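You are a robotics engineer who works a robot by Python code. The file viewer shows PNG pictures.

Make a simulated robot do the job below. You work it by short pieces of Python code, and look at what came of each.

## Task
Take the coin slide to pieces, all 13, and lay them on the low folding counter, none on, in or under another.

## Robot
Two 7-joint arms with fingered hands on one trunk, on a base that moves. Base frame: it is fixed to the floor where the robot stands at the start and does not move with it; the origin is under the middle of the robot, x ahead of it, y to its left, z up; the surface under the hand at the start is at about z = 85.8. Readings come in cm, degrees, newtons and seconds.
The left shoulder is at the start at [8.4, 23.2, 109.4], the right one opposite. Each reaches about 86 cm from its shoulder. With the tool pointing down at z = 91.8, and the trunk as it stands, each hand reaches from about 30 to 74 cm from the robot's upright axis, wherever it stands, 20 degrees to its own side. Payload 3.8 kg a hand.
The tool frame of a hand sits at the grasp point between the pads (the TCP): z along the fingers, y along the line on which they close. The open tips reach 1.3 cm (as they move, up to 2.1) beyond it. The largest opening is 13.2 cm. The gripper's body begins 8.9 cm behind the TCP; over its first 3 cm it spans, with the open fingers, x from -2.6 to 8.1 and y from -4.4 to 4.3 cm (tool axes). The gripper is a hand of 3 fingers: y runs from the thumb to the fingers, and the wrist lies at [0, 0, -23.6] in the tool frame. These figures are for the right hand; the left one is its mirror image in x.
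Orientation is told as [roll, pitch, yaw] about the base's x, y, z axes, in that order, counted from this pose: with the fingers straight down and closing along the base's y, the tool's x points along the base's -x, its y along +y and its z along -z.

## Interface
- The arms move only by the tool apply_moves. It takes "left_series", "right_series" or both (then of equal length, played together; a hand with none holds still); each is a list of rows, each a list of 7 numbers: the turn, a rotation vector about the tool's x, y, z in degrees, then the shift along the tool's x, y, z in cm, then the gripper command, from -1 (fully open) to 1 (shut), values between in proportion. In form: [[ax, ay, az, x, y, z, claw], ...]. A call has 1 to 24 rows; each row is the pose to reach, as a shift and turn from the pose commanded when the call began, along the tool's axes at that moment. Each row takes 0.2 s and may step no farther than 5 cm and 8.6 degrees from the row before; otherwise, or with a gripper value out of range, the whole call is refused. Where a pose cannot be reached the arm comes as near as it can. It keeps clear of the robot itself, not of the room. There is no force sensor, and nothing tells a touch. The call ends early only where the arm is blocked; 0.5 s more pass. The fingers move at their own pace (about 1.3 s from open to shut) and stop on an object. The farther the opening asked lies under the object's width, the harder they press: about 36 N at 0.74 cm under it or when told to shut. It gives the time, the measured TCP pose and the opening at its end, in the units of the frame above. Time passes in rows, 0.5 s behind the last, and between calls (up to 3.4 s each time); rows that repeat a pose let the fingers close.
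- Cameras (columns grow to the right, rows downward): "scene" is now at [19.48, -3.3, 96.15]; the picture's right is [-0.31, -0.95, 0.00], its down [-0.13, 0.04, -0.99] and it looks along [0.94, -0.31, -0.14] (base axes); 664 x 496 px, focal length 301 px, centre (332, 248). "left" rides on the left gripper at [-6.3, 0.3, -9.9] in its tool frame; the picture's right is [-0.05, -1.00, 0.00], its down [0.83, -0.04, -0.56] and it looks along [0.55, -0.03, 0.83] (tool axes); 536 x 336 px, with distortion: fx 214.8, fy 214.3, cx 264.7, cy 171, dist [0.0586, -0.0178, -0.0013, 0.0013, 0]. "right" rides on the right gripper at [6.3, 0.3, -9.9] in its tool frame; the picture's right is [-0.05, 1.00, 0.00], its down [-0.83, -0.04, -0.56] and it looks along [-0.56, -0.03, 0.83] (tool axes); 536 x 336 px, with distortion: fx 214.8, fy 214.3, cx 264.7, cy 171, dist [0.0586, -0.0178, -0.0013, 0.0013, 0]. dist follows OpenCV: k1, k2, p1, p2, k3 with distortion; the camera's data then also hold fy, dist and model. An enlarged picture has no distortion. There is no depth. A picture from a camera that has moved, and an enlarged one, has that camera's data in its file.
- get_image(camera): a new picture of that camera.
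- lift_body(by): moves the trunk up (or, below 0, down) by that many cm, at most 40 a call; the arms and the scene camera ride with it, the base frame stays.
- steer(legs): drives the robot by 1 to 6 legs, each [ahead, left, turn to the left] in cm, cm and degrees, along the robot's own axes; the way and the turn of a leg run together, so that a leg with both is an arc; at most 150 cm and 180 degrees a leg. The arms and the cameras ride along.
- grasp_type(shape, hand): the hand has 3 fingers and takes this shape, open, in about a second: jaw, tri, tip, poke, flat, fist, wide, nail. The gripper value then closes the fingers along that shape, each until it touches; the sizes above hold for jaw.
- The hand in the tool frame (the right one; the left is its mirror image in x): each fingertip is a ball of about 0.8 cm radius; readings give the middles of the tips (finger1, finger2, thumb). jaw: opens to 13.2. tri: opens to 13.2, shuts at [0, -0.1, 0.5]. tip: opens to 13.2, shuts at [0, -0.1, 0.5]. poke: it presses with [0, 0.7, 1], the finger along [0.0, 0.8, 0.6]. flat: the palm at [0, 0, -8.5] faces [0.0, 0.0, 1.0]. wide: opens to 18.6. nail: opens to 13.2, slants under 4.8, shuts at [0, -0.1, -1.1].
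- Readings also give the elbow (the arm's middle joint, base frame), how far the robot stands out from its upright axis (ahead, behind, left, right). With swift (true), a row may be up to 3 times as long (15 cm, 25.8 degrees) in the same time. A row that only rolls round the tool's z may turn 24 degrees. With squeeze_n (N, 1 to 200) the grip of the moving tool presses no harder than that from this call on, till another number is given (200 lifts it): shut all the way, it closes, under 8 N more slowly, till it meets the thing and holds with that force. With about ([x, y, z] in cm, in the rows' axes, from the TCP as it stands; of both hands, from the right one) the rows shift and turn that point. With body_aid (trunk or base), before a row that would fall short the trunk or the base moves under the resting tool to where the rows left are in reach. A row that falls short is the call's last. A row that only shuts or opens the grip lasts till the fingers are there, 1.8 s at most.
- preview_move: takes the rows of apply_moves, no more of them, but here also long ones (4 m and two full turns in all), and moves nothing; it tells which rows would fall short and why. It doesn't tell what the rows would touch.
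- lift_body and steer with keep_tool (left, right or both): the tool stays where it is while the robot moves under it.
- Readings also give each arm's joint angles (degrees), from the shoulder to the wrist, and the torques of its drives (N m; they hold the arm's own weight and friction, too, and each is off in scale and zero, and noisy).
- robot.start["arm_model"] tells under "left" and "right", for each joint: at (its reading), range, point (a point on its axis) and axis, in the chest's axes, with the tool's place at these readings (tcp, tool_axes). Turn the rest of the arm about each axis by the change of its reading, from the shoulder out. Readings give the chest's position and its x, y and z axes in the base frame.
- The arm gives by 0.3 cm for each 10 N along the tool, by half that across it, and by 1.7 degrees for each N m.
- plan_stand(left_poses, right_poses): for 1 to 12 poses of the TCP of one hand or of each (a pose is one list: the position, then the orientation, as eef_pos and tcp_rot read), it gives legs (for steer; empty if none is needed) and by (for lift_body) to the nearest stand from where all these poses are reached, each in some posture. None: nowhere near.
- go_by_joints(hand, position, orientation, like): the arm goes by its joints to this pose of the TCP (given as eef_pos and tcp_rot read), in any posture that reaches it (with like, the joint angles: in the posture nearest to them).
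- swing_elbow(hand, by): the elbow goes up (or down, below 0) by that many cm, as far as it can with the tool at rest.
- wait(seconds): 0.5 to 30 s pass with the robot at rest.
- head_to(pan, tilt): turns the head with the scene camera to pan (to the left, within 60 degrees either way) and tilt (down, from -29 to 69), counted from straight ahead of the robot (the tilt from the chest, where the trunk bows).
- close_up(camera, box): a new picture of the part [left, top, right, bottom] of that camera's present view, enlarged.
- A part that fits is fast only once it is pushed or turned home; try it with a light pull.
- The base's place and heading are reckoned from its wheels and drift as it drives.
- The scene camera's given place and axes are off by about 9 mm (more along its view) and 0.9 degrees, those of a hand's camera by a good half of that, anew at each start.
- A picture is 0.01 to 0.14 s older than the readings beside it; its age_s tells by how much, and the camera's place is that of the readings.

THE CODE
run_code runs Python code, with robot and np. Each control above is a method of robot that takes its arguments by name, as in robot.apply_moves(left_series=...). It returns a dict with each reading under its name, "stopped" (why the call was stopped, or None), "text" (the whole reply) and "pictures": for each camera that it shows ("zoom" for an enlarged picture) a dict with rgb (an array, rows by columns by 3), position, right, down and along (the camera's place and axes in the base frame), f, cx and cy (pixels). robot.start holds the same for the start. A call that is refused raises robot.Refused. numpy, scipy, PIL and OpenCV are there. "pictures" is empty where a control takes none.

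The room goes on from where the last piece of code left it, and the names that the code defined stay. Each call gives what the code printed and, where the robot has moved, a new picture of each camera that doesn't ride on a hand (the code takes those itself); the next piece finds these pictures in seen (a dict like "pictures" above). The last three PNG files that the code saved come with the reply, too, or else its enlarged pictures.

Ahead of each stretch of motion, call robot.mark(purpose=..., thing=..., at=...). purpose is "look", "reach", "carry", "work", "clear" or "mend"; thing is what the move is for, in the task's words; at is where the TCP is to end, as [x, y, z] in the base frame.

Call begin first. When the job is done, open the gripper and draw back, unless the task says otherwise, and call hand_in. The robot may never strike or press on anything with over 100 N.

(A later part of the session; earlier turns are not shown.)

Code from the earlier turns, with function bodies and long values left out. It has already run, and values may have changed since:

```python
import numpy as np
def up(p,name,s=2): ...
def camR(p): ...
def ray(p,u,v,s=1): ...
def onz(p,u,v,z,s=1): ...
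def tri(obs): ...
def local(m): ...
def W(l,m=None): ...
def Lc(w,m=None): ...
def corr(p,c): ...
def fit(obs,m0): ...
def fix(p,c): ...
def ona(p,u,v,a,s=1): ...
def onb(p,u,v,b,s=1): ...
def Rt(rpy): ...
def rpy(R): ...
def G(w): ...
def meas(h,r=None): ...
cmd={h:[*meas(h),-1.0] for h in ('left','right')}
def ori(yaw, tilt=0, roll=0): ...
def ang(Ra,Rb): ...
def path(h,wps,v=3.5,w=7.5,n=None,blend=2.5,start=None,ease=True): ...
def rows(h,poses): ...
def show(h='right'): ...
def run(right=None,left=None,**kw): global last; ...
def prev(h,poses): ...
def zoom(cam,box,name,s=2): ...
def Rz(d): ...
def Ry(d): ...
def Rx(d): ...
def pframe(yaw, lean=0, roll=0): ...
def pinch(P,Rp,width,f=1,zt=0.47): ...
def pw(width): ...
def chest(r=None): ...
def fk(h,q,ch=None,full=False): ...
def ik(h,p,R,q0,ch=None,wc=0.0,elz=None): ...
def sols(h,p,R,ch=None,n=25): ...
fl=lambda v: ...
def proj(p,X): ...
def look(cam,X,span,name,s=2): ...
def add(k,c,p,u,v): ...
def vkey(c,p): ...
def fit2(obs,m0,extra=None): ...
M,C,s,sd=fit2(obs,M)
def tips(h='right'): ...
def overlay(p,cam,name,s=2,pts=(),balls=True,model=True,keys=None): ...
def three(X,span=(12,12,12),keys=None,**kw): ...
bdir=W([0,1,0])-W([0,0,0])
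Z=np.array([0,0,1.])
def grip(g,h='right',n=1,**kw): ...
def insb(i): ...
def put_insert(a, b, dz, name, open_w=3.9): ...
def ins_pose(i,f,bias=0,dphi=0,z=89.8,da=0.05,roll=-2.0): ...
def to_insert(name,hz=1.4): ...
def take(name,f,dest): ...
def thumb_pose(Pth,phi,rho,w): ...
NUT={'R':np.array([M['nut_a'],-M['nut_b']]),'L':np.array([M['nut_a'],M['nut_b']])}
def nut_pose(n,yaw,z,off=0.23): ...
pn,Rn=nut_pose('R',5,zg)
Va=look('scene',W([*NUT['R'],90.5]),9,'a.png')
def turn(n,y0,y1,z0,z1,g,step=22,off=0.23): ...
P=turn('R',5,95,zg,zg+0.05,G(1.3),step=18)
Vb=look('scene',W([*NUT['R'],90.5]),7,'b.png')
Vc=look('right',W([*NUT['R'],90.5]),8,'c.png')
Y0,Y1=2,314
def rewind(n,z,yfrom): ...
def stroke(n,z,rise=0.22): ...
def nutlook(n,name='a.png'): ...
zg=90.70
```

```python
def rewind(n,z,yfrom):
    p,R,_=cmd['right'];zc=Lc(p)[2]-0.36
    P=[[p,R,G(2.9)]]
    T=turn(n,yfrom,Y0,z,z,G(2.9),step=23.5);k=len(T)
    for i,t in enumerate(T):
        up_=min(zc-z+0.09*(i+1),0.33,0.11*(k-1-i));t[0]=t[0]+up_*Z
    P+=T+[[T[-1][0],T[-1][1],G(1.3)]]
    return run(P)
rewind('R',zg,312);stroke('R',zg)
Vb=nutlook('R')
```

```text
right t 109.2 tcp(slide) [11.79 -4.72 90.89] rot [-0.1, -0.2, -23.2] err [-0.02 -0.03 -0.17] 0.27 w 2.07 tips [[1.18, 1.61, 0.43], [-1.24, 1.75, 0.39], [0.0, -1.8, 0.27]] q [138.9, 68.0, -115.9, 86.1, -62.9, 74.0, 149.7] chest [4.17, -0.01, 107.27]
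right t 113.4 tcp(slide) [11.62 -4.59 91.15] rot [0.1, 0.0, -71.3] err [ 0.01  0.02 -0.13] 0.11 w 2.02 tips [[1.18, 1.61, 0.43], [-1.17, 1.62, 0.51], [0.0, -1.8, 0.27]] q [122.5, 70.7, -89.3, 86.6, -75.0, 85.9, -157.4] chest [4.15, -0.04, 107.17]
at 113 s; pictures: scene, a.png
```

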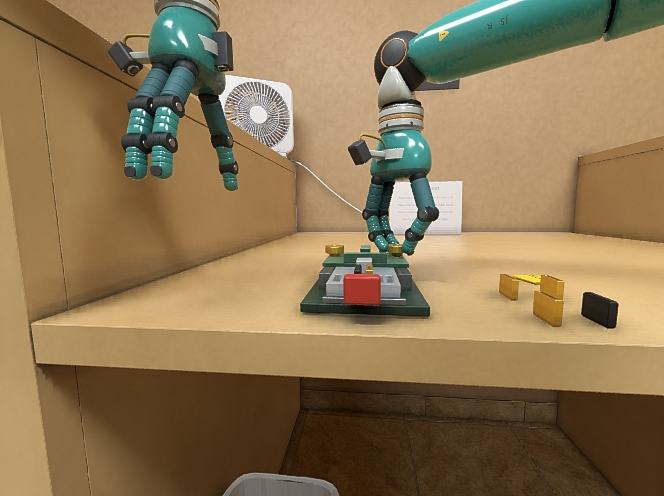

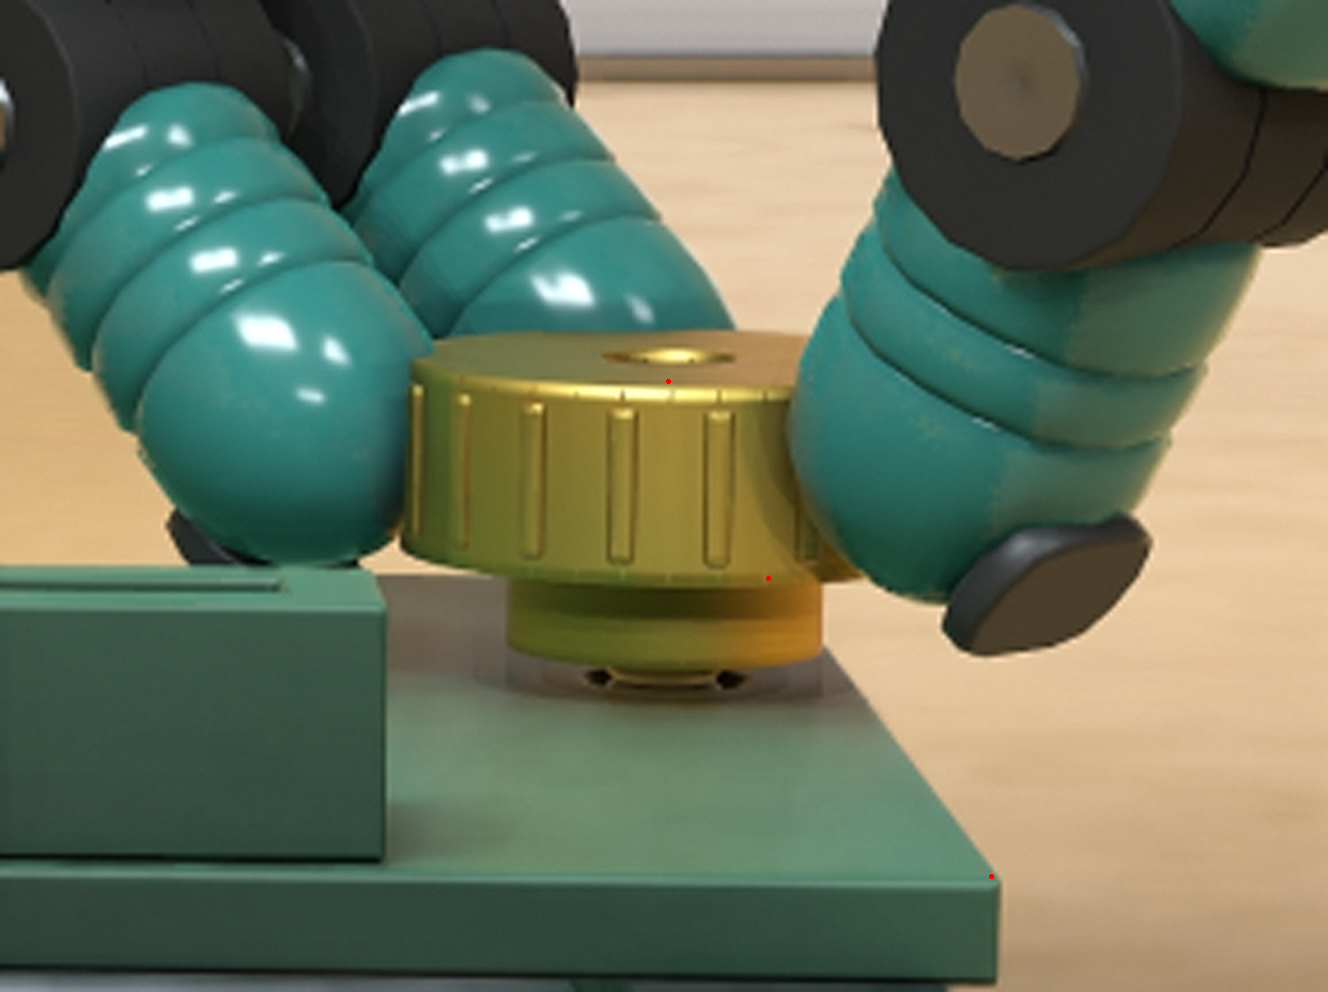

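```python
def nuth(n,V):
    q=fix(V,C['S']);im=V['rgb'].astype(float)
    u,v=proj(q,W([*NUT[n],M['nut_z']]));s=V['f']/np.linalg.norm(W([*NUT[n],91])-q['position'])
    # lowest brass-coloured row of the head's front: use the bright rim of the top instead
    col=im[:,int(u-0.15*s):int(u+0.15*s)].mean(1);lum=col[:,0]+col[:,1]
    lo,hi=int(v-1.3*s),int(v+0.45*s)
    from scipy.signal import find_peaks
    pk,_=find_peaks(lum[lo:hi],prominence=40);pk=[lo+k for k in pk if col[lo+k,0]>col[lo+k,2]+30]
    return [round(float((v-k)/s),3) for k in pk]
print(nuth('R',Vb))
hprev=max(nuth('R',Vb));log=[]
for k in range(3):
    zg+=0.087
    if not rewind('R',zg,Y1) or not stroke('R',zg): break
    Vb=nutlook('R');h=nuth('R',Vb);print('stroke',k+3,h)
    if max(h)-hprev>0.14 or max(h)-hprev<0.04: break
    hprev=max(h)
```

```text
[0.141, -0.069]
right t 118.5 tcp(slide) [11.73 -4.61 91.16] rot [-0.1, -0.2, -23.3] err [-0.03  0.09  0.01] 0.23 w 1.99 tips [[1.18, 1.61, 0.43], [-1.17, 1.62, 0.51], [-0.01, -1.86, 0.37]] q [139.4, 67.6, -116.8, 85.8, -62.1, 73.8, 149.5] chest [4.01, -0.07, 107.3]
right t 121.9 tcp(slide) [11.51 -4.63 91.32] rot [-0.1, 0.4, -71.2] err [-0.1   0.03 -0.05] 0.44 w 1.83 tips [[1.18, 1.61, 0.43], [-1.17, 1.62, 0.51], [-0.01, -1.73, 0.38]] q [121.3, 70.6, -87.2, 86.2, -75.4, 87.0, -157.5] chest [4.22, 0.05, 107.14]
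stroke 3 [0.223, 0.034, -0.082]
right t 127.3 tcp(slide) [11.66 -4.62 91.27] rot [-0.3, -0.1, -23.2] err [-0.1   0.11  0.04] 0.35 w 2.03 tips [[1.18, 1.61, 0.43], [-1.17, 1.62, 0.51], [-0.07, -1.81, 0.38]] q [138.6, 67.6, -116.0, 85.7, -62.6, 74.1, 149.5] chest [4.1, -0.07, 107.6]
right t 130.7 tcp(slide) [11.73 -4.6  91.37] rot [0.1, 0.1, -71.0] err [ 0.1  -0.04 -0.08] 0.38 w 1.96 tips [[1.18, 1.61, 0.43], [-1.17, 1.62, 0.51], [0.06, -1.68, 0.42]] q [120.5, 70.4, -87.5, 86.3, -75.8, 86.2, -157.6] chest [4.1, -0.01, 107.69]
stroke 4 [0.321, 0.111]
right t 135.9 tcp(slide) [11.75 -4.63 91.37] rot [-0.1, -0.2, -23.5] err [-0.02  0.07  0.05] 0.27 w 1.94 tips [[1.18, 1.61, 0.43], [-1.17, 1.62, 0.51], [-0.06, -1.78, 0.37]] q [139.6, 67.9, -116.4, 86.0, -62.4, 74.2, 149.8] chest [4.1, 0.05, 107.35]
right t 140.0 tcp(slide) [11.63 -4.61 91.62] rot [0.1, 0.0, -71.7] err [ 0.01 -0.    0.08] 0.36 w 1.88 tips [[1.18, 1.61, 0.43], [-1.17, 1.62, 0.51], [-0.01, -1.68, 0.41]] q [120.6, 70.4, -87.1, 86.5, -75.9, 86.7, -156.9] chest [4.05, 0.11, 107.63]
stroke 5 [0.486, 0.328, 0.213]
at 140 s; pictures: scene, a.png
```

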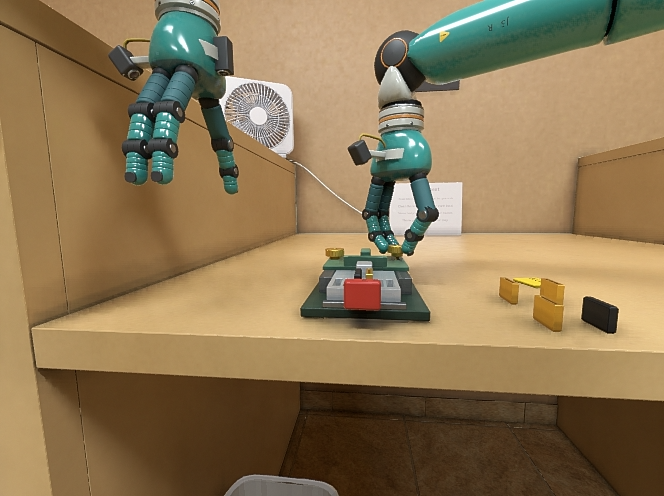

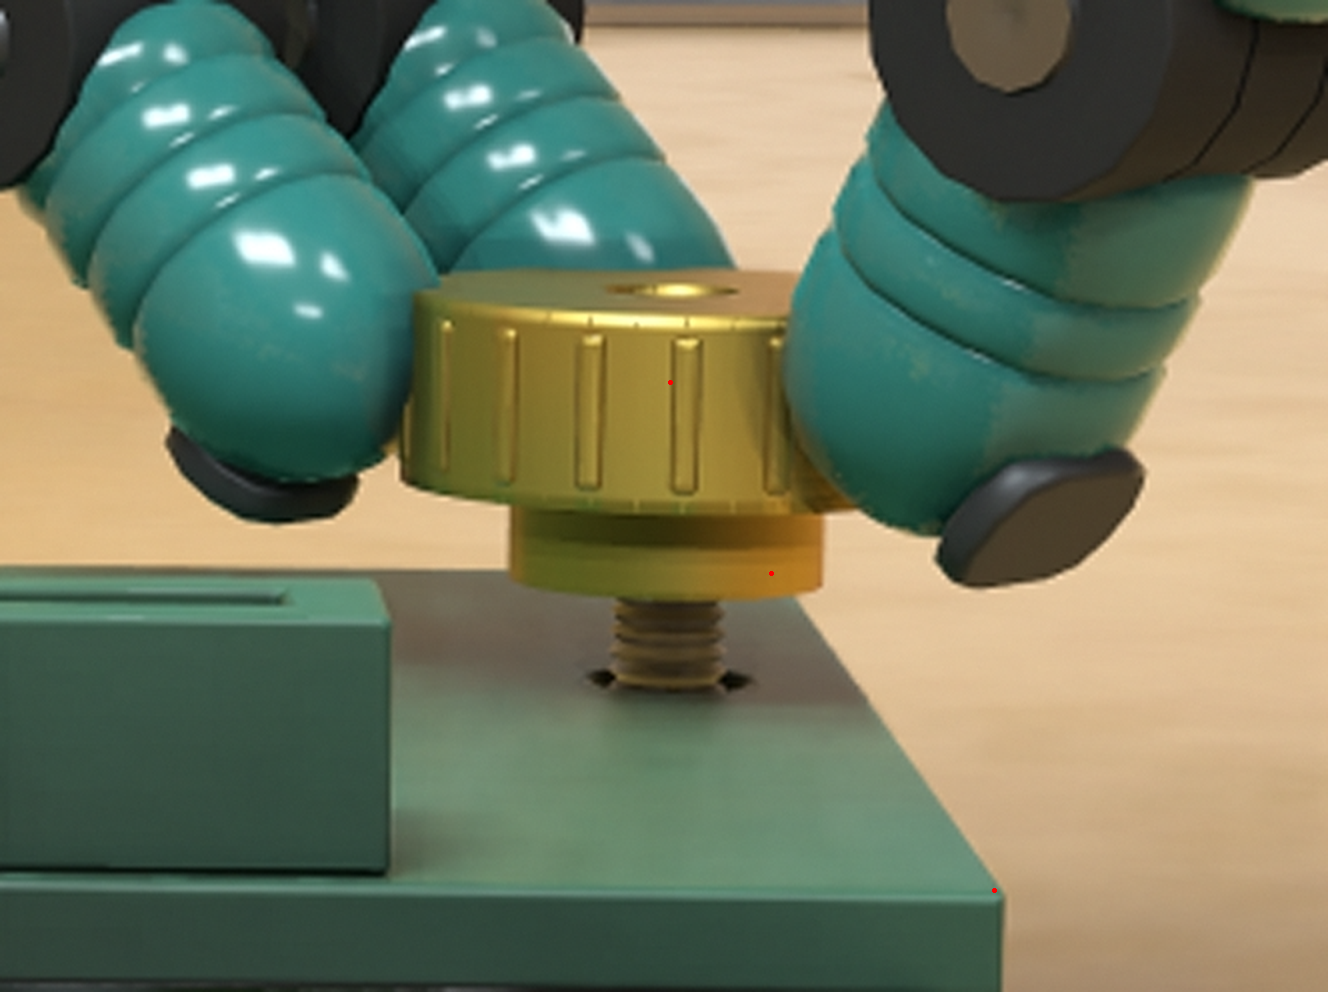

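```python
p,R,g=cmd['right']
robot.mark(purpose="carry", thing="right thumb nut", at=fl(W([14,-16.5,87.4])))
run([[p+0.15*Z,R,g],[p+0.4*Z,R,g]])
Vb=nutlook('R');print(nuth('R',Vb))
```

```text
right t 140.9 tcp(slide) [11.54 -4.52 91.94] rot [0.1, 0.0, -71.7] err [-0.03  0.11 -0.  ] 0.36 w 1.88 tips [[1.18, 1.61, 0.43], [-1.17, 1.62, 0.51], [-0.01, -1.68, 0.41]] q [120.9, 70.5, -86.9, 86.3, -75.8, 87.2, -157.0] chest [4.05, 0.11, 107.63]
[0.861, 0.714, 0.598]
at 141 s; pictures: scene, a.png
```

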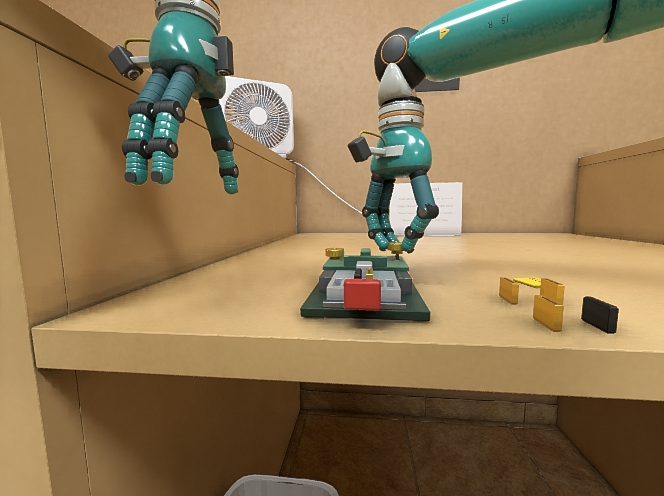

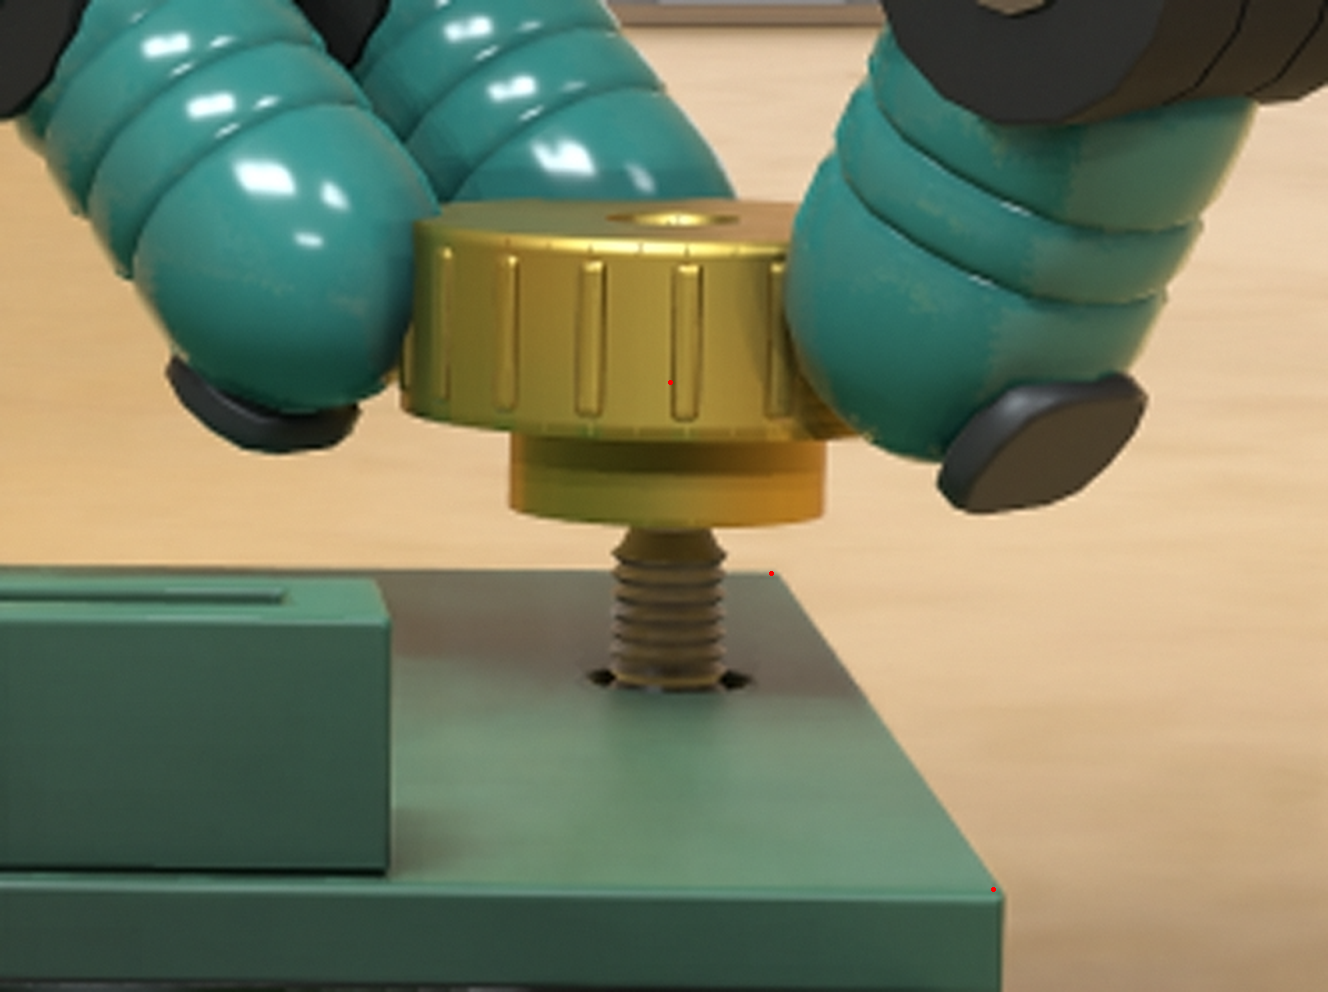

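```python
def place_nut(n,a,b,name):
    p,R,g=cmd['right'];Rr=pframe(180)
    t=W([a,b,87.45])-Rr@np.array([0,0.2,0])
    robot.mark(purpose="carry", thing=name, at=fl(t))
    mid=(p+t)/2;mid[2]=93.4
    wps=[(p+1.2*Z,pframe(308),None),(mid,pframe(245),None),(t+3*Z,pframe(188),None),(t+0.4*Z,Rr,None)]
    P=path('right',wps,v=2.2,w=16,blend=1.2)
    P+=[[t+0.1*Z,Rr,g],[t,Rr,g],[t,Rr,G(3.1)]]
    run(P,swift=True);return t
t=place_nut('R',14,-16.5,"right thumb nut")
zg=90.66
pn,Rn=nut_pose('L',Y0,zg)
robot.mark(purpose="reach", thing="left thumb nut", at=fl(pn))
P=path('right',[(t+3*Z,pframe(172),G(3.1)),(W([13,-9,94]),pframe(115),G(3.0)),(pn+3.0*Z,pframe(14),G(3.0)),(pn+1.3*Z,Rn,G(3.0))],v=2.5,w=15,blend=1.5)
run(P,swift=True)
print([Lc(t) for t in tips()])
V6=three(W([*NUT['L'],91.0]),(9,10,10))
```

```text
right t 144.7 tcp(slide) [ 13.97 -16.32  87.53] rot [-0.3, -0.1, 154.7] err [-0.04 -0.01  0.08] 0.32 w 3.08 tips [[1.22, 2.28, 0.51], [-1.16, 2.3, 0.46], [-0.04, -2.41, 0.39]] q [120.2, 84.5, -97.9, 90.0, -74.5, 78.6, -36.5] chest [4.17, -0.05, 107.46]
right t 148.0 tcp(slide) [11.71  4.4  92.26] rot [0.0, 0.2, -23.6] err [ 0.    0.2  -0.06] 0.32 w 3.1 tips [[1.22, 2.28, 0.51], [-1.16, 2.3, 0.46], [-0.04, -2.41, 0.39]] q [135.8, 53.7, -110.0, 71.8, -60.1, 78.2, 151.9] chest [4.18, -0.05, 107.43]
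[array([10.42,  6.64, 91.75]), array([12.8 ,  6.73, 91.8 ]), array([11.82,  1.99, 91.87])]
at 148 s; pictures: scene, a.png, b.png, c.png
```

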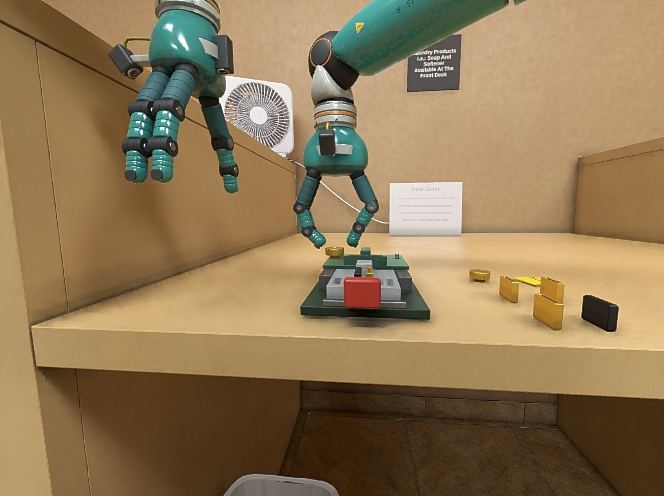

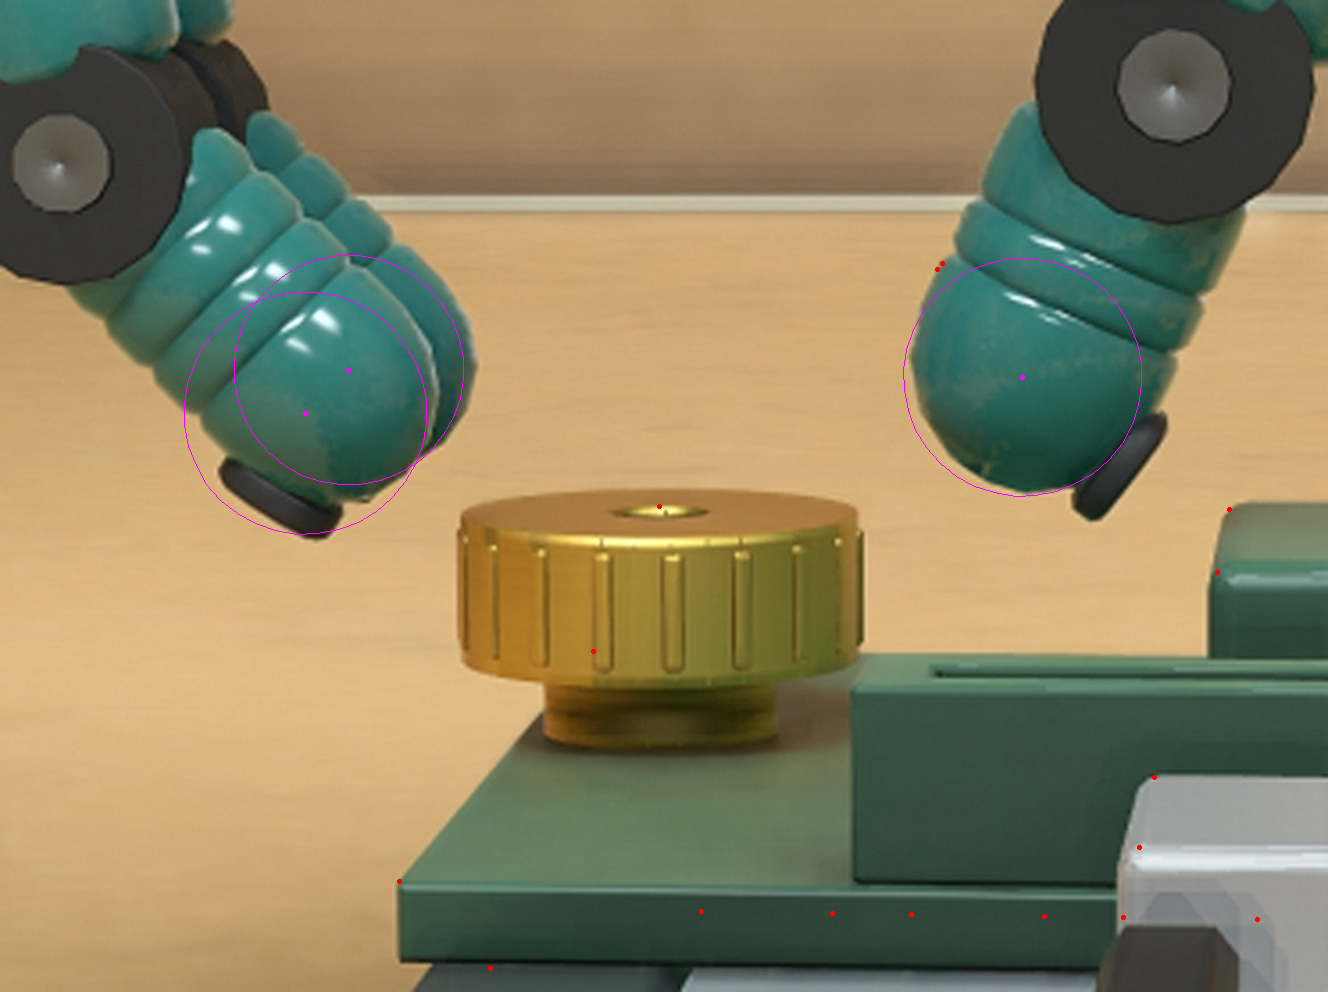

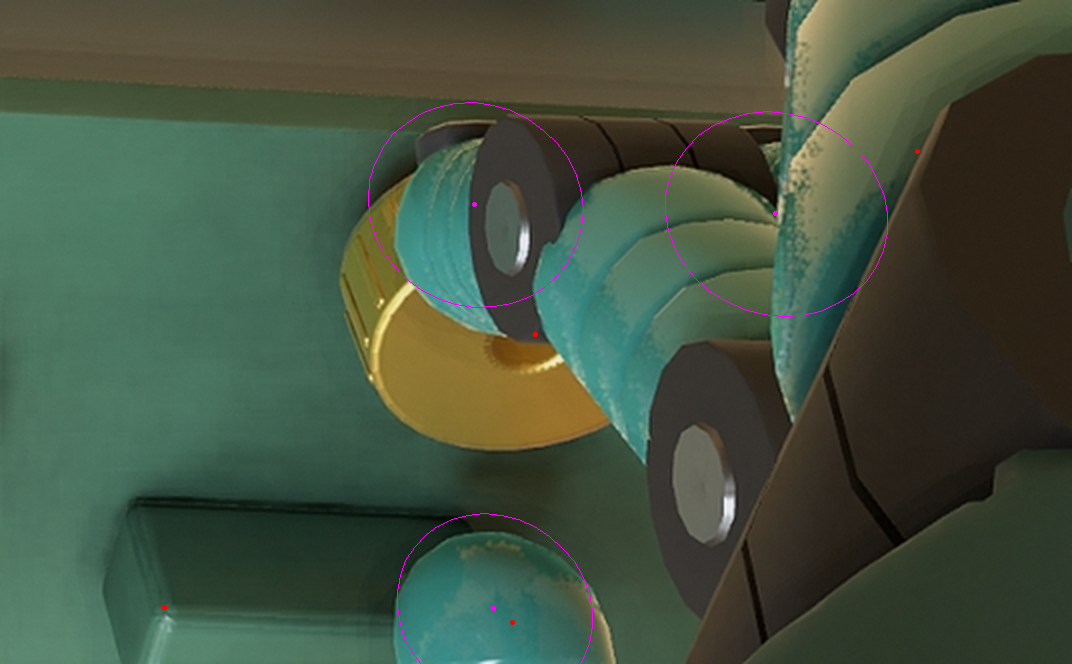

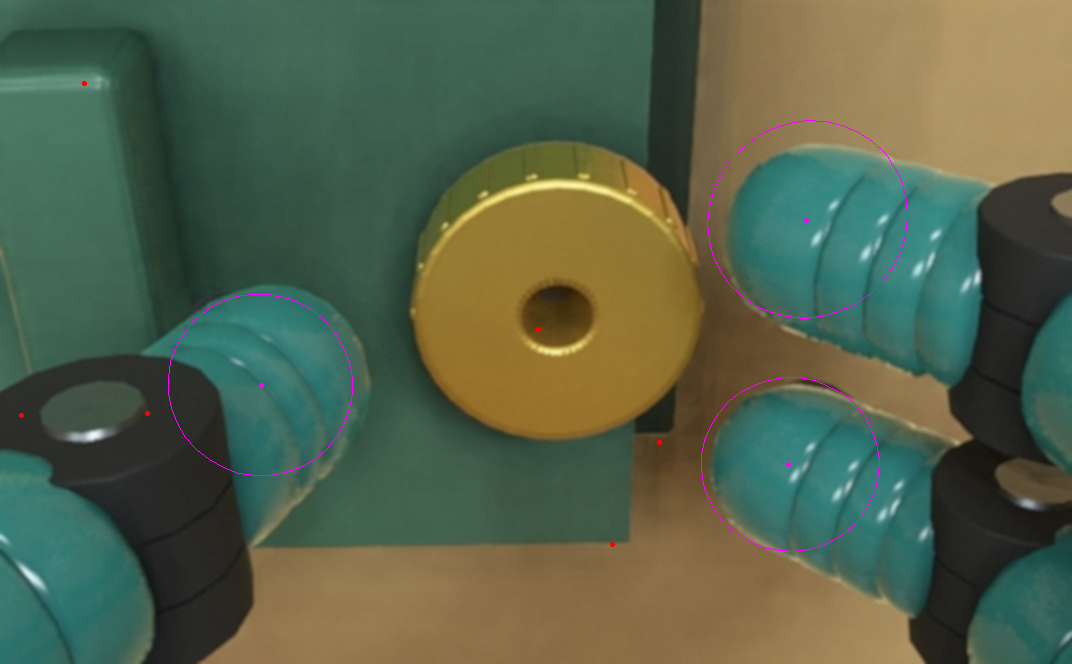

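```python
run(path('right',[(pn,Rn,G(2.9))],v=0.7)+[[pn,Rn,G(1.3)]],squeeze_n=14)
robot.mark(purpose="work", thing="left thumb nut", at=fl(pn))
hprev=-0.025
for k in range(6):
    if k>0:
        zg+=0.08
        if not rewind('L',zg,Y1): break
    if not stroke('L',zg,0.24 if k>=3 else 0.14): break
    Vb=nutlook('L');h=nuth('L',Vb);print('stroke',k+1,h)
    if not h or max(h)-hprev>0.135 or max(h)-hprev<0.04: break
    hprev=max(h)
```

```text
right t 150.0 tcp(slide) [11.83  4.22 90.94] rot [-0.1, 0.2, -23.6] err [ 0.03 -0.01 -0.08] 0.33 w 2.0 tips [[1.19, 1.81, 0.51], [-1.22, 1.7, 0.45], [0.02, -1.68, 0.43]] q [134.7, 53.7, -110.2, 72.4, -60.7, 76.7, 152.0] chest [4.19, -0.05, 107.43]
right t 153.4 tcp(slide) [11.59  4.32 91.03] rot [0.2, -0.1, -71.5] err [-0.01  0.04 -0.13] 0.27 w 1.99 tips [[1.19, 1.7, 0.54], [-1.17, 1.69, 0.48], [0.07, -1.69, 0.32]] q [119.0, 55.1, -81.8, 73.2, -79.4, 89.9, -154.4] chest [4.06, -0.05, 107.69]
stroke 1 [0.063, -0.158]
right t 158.7 tcp(slide) [11.84  4.3  91.05] rot [-0.1, -0.2, -23.3] err [ 0.08  0.06 -0.05] 0.23 w 1.98 tips [[1.19, 1.7, 0.54], [-1.25, 1.78, 0.48], [-0.03, -1.81, 0.39]] q [134.8, 53.7, -110.1, 72.8, -61.2, 76.7, 152.4] chest [4.16, 0.04, 107.38]
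right t 162.1 tcp(slide) [11.52  4.21 91.12] rot [0.1, 0.0, -71.3] err [-0.12 -0.03 -0.12] 0.11 w 1.88 tips [[1.19, 1.7, 0.54], [-1.25, 1.78, 0.48], [-0.06, -1.7, 0.42]] q [119.5, 55.1, -82.5, 73.0, -78.6, 89.7, -154.8] chest [4.05, -0.06, 107.51]
stroke 2 [0.127, -0.083, -0.189]
right t 167.4 tcp(slide) [11.8   4.2  91.15] rot [-0.1, 0.0, -23.2] err [ 0.   -0.02 -0.03] 0.18 w 1.92 tips [[1.19, 1.7, 0.54], [-1.25, 1.78, 0.48], [-0.06, -1.7, 0.42]] q [135.2, 53.8, -110.4, 72.7, -60.7, 76.7, 152.1] chest [4.15, 0.02, 107.39]
right t 170.9 tcp(slide) [11.66  4.27 91.38] rot [0.1, -0.2, -71.1] err [ 0.03 -0.03  0.06] 0.34 w 1.87 tips [[1.19, 1.7, 0.54], [-1.25, 1.78, 0.48], [0.08, -1.74, 0.36]] q [120.8, 55.4, -83.0, 73.3, -78.2, 90.0, -154.8] chest [4.09, 0.0, 107.13]
stroke 3 [0.223, 0.033]
right t 176.4 tcp(slide) [11.72  4.29 91.15] rot [0.0, 0.1, -23.2] err [-0.04  0.1  -0.11] 0.18 w 1.97 tips [[1.25, 1.84, 0.46], [-1.25, 1.78, 0.48], [0.08, -1.74, 0.36]] q [134.4, 53.8, -109.5, 72.5, -61.4, 77.1, 152.1] chest [4.07, -0.02, 107.44]
right t 180.0 tcp(slide) [11.62  4.28 91.39] rot [-0.2, -0.1, -71.3] err [-0.   -0.01 -0.11] 0.23 w 1.88 tips [[1.2, 1.76, 0.57], [-1.19, 1.57, 0.46], [-0.08, -1.72, 0.35]] q [119.8, 55.0, -82.5, 72.6, -78.5, 90.3, -155.0] chest [4.08, -0.04, 107.49]
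stroke 4 [0.304, 0.104, -0.001]
right t 185.3 tcp(slide) [11.74  4.27 91.35] rot [0.0, -0.1, -23.4] err [-0.03  0.07  0.01] 0.11 w 2.02 tips [[1.2, 1.76, 0.57], [-1.19, 1.57, 0.46], [0.1, -1.8, 0.32]] q [135.5, 53.8, -110.3, 72.7, -60.7, 77.1, 152.2] chest [4.13, 0.05, 107.26]
right t 188.9 tcp(slide) [11.57  4.38 91.58] rot [0.2, 0.0, -71.1] err [-0.   0.1  0. ] 0.32 w 1.89 tips [[1.2, 1.76, 0.57], [-1.23, 1.69, 0.52], [-0.06, -1.73, 0.43]] q [119.5, 55.2, -82.0, 73.1, -78.8, 90.0, -154.9] chest [4.06, 0.02, 107.64]
stroke 5 [0.487, 0.286]
at 189 s; pictures: scene, a.png
```

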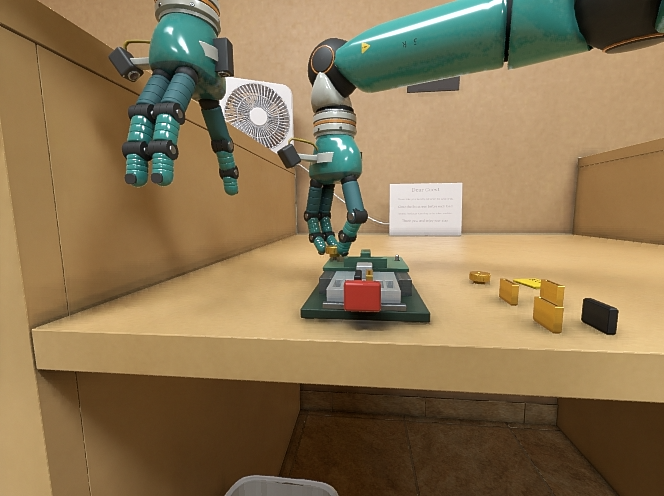

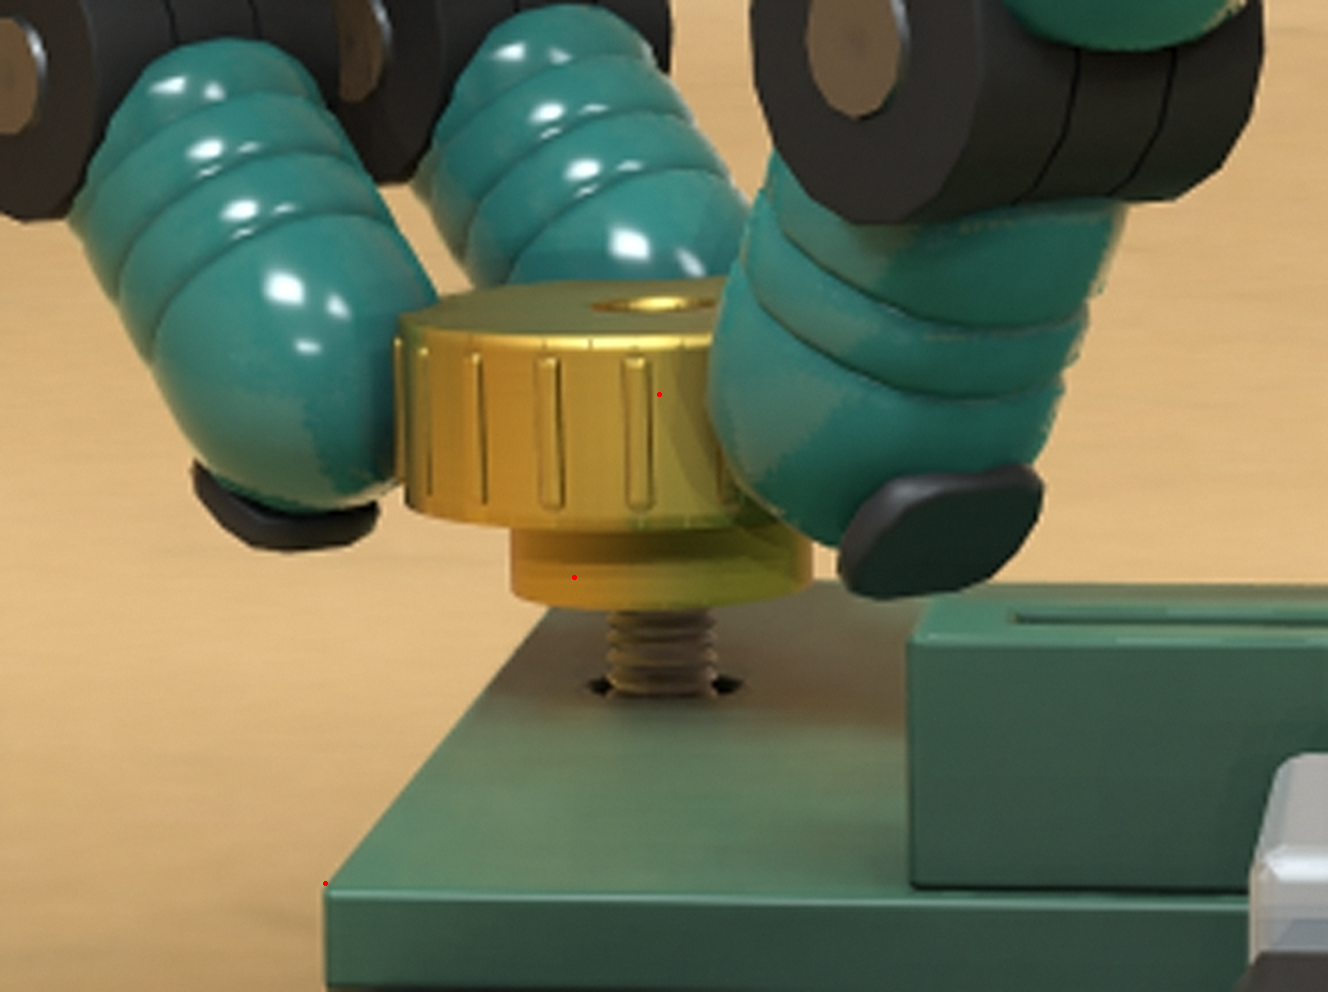

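```python
p,R,g=cmd['right'];Rr=pframe(180)
t=W([14,-10.8,87.45])-Rr@np.array([0,0.2,0])
robot.mark(purpose="carry", thing="left thumb nut", at=fl(t))
P=[[p+0.25*Z,R,g],[p+0.7*Z,R,g]]
P+=path('right',[(p+2.2*Z,pframe(305),None),(W([13,-4,94.2]),pframe(245),None),(t+4*Z,pframe(188),None),(t+0.4*Z,Rr,None)],v=2.2,w=16,blend=1.2,start=P[-1])
P+=[[t+0.1*Z,Rr,g],[t,Rr,g],[t,Rr,G(3.0)]]
run(P,swift=True)
pc=W([11.0,0,90.62])-Rr@np.array([0,0,0.36])
robot.mark(purpose="reach", thing="cover", at=fl(pc))
run(path('right',[(t+5.8*Z,Rr,G(2.8)),(pc+3*Z,Rr,G(2.3)),(pc+1.2*Z,Rr,G(2.3))],v=2.5,blend=2))
print([Lc(t) for t in tips()])
V6=three(W([11,0,91.0]),(12,12,12))
```

```text
right t 193.2 tcp(slide) [ 14.09 -10.61  87.49] rot [-0.2, 0.1, 154.9] err [ 0.08 -0.05  0.04] 0.34 w 2.94 tips [[1.24, 2.33, 0.53], [-1.17, 2.4, 0.44], [0.07, -2.23, 0.39]] q [117.7, 76.8, -91.7, 86.7, -76.2, 81.0, -31.0] chest [4.08, -0.15, 107.25]
right t 195.7 tcp(slide) [11.04  0.16 92.16] rot [-0.2, 0.1, 154.6] err [ 0.1   0.13 -0.02] 0.23 w 2.22 tips [[1.26, 1.95, 0.63], [-1.21, 1.94, 0.44], [0.0, -2.1, 0.41]] q [125.1, 63.6, -91.0, 81.8, -73.2, 85.8, -21.2] chest [4.04, 0.02, 107.47]
[array([12.3 , -1.79, 91.53]), array([ 9.83, -1.78, 91.71]), array([11.04,  2.26, 91.76])]
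at 196 s; pictures: scene, a.png, b.png, c.png
```

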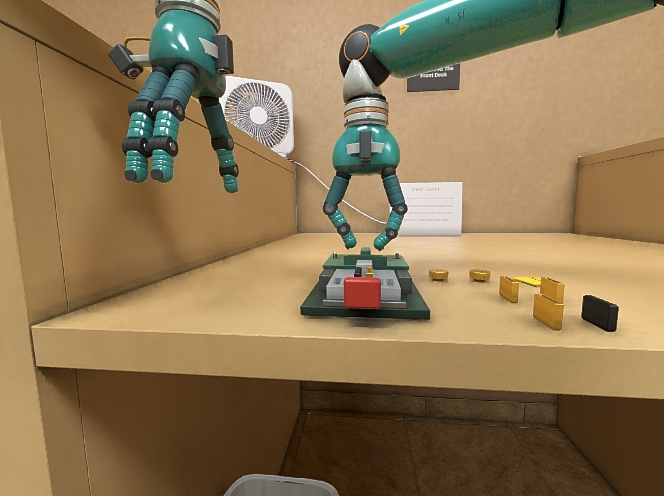

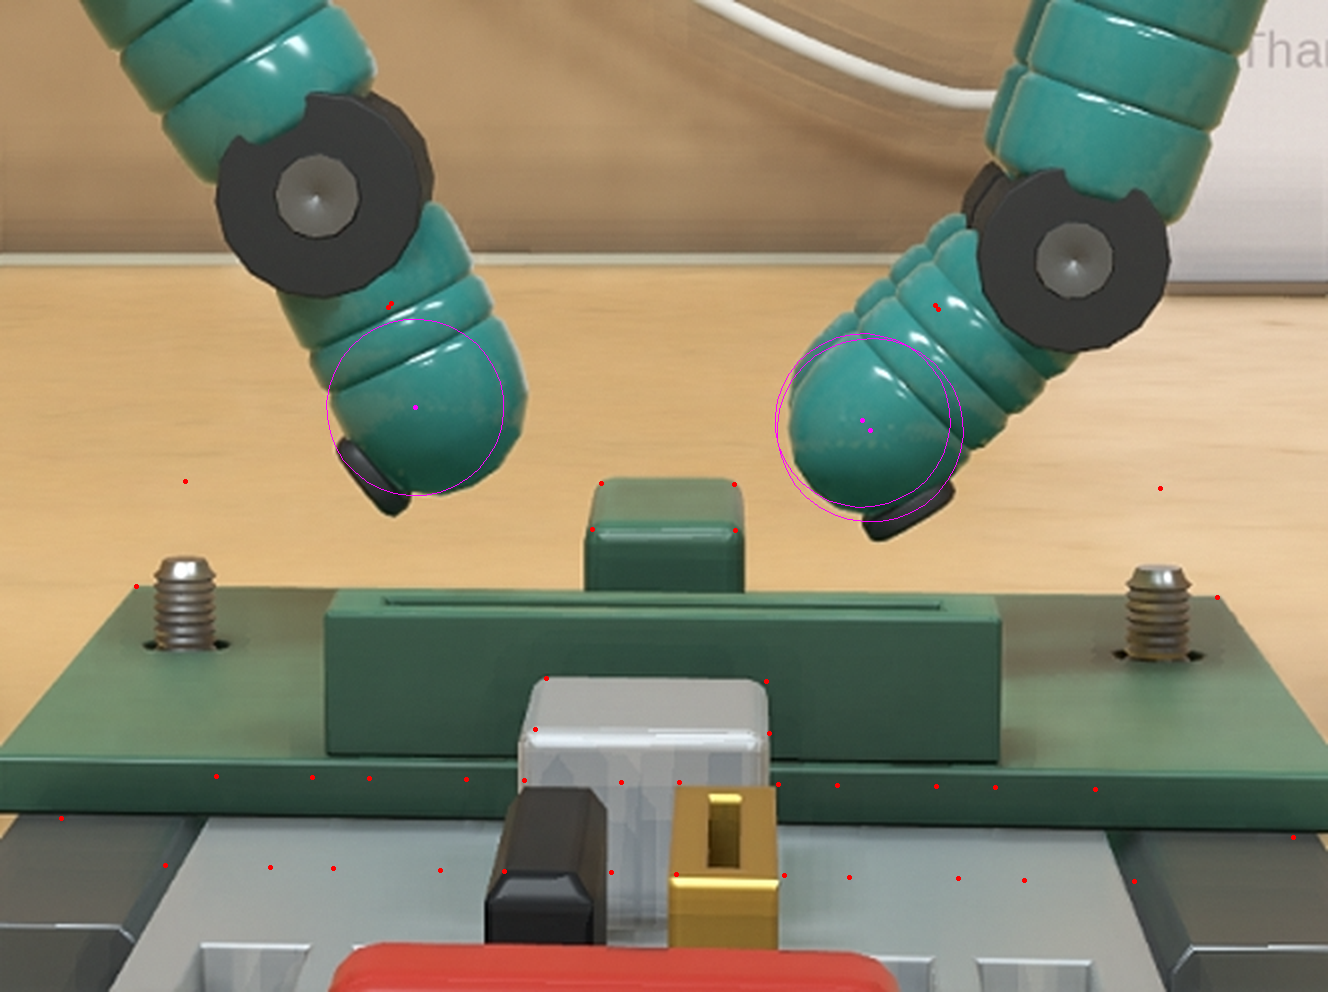

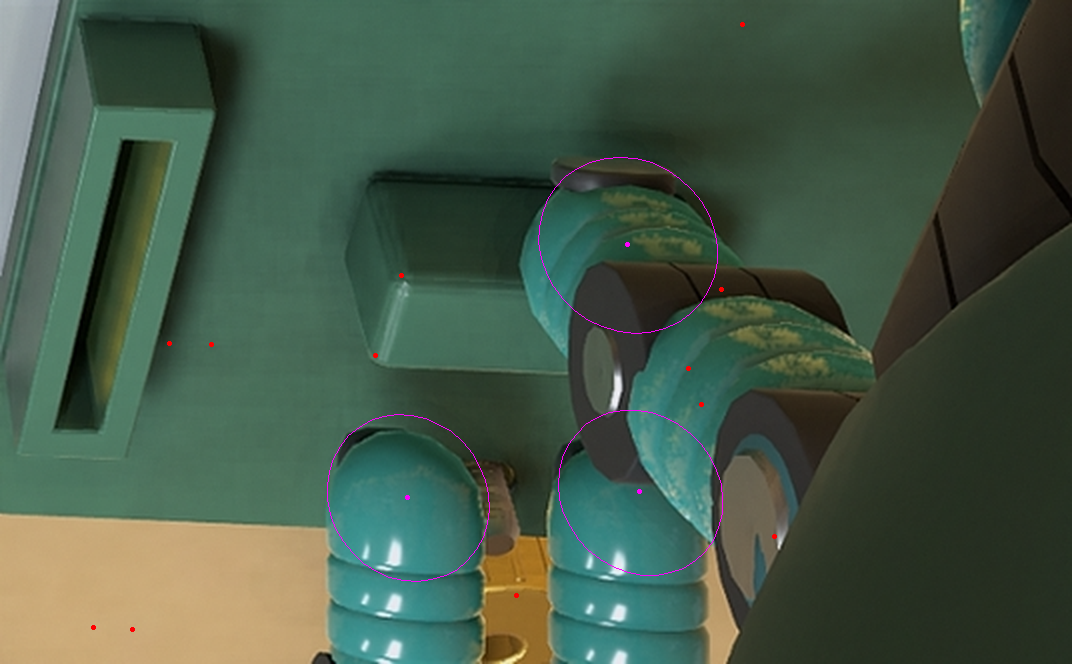

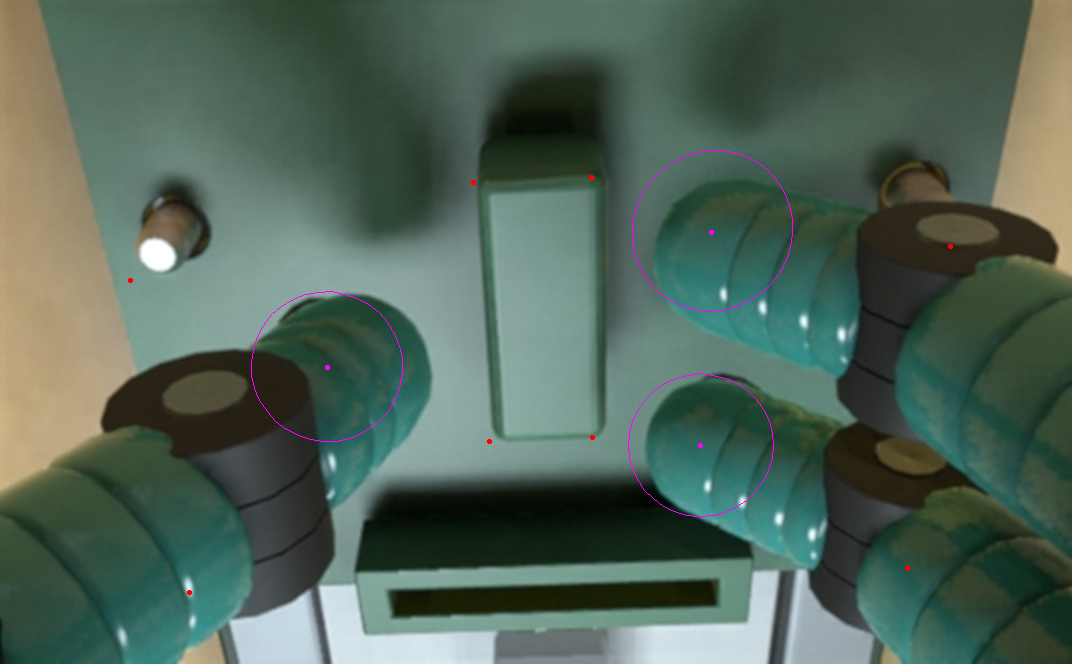

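```python
pc=pc-0.04*bdir-0.03*Z
run(path('right',[(pc,Rr,G(2.0))],v=0.7)+[[pc,Rr,G(0.7)]],squeeze_n=16)
robot.mark(purpose="carry", thing="cover", at=fl(W([14,-34,88])))
run(path('right',[(pc+1.5*Z,None,None)],v=0.6)[:-1]+[[pc+z*Z,Rr,G(0.7)] for z in (1.9,2.8,3.8,4.6,5.0)])
print([Lc(t) for t in tips()])
V6=three(W([10.5,0,90.5]),(16,17,20),balls=False,model=False)
```

```text
right t 197.6 tcp(slide) [10.99 -0.14 90.86] rot [-0.2, 0.1, 154.6] err [-0.05 -0.08 -0.09] 0.23 w 1.3 tips [[1.24, 1.16, 0.49], [-1.22, 1.32, 0.56], [0.04, -1.37, 0.3]] q [123.8, 63.7, -91.2, 82.4, -74.0, 84.4, -21.0] chest [4.05, 0.01, 107.46]
right t 199.7 tcp(slide) [11.06  0.02 95.93] rot [-0.1, 0.0, 154.8] err [ 0.08  0.03 -0.02] 0.18 w 1.23 tips [[1.24, 1.16, 0.49], [-1.34, 1.28, 0.4], [0.07, -1.29, 0.33]] q [127.8, 63.6, -89.1, 79.4, -72.0, 90.4, -22.2] chest [4.04, 0.01, 107.47]
[array([12.31, -1.14, 95.44]), array([ 9.73, -1.27, 95.53]), array([11.13,  1.31, 95.6 ])]
at 200 s; pictures: scene, a.png, b.png, c.png
```

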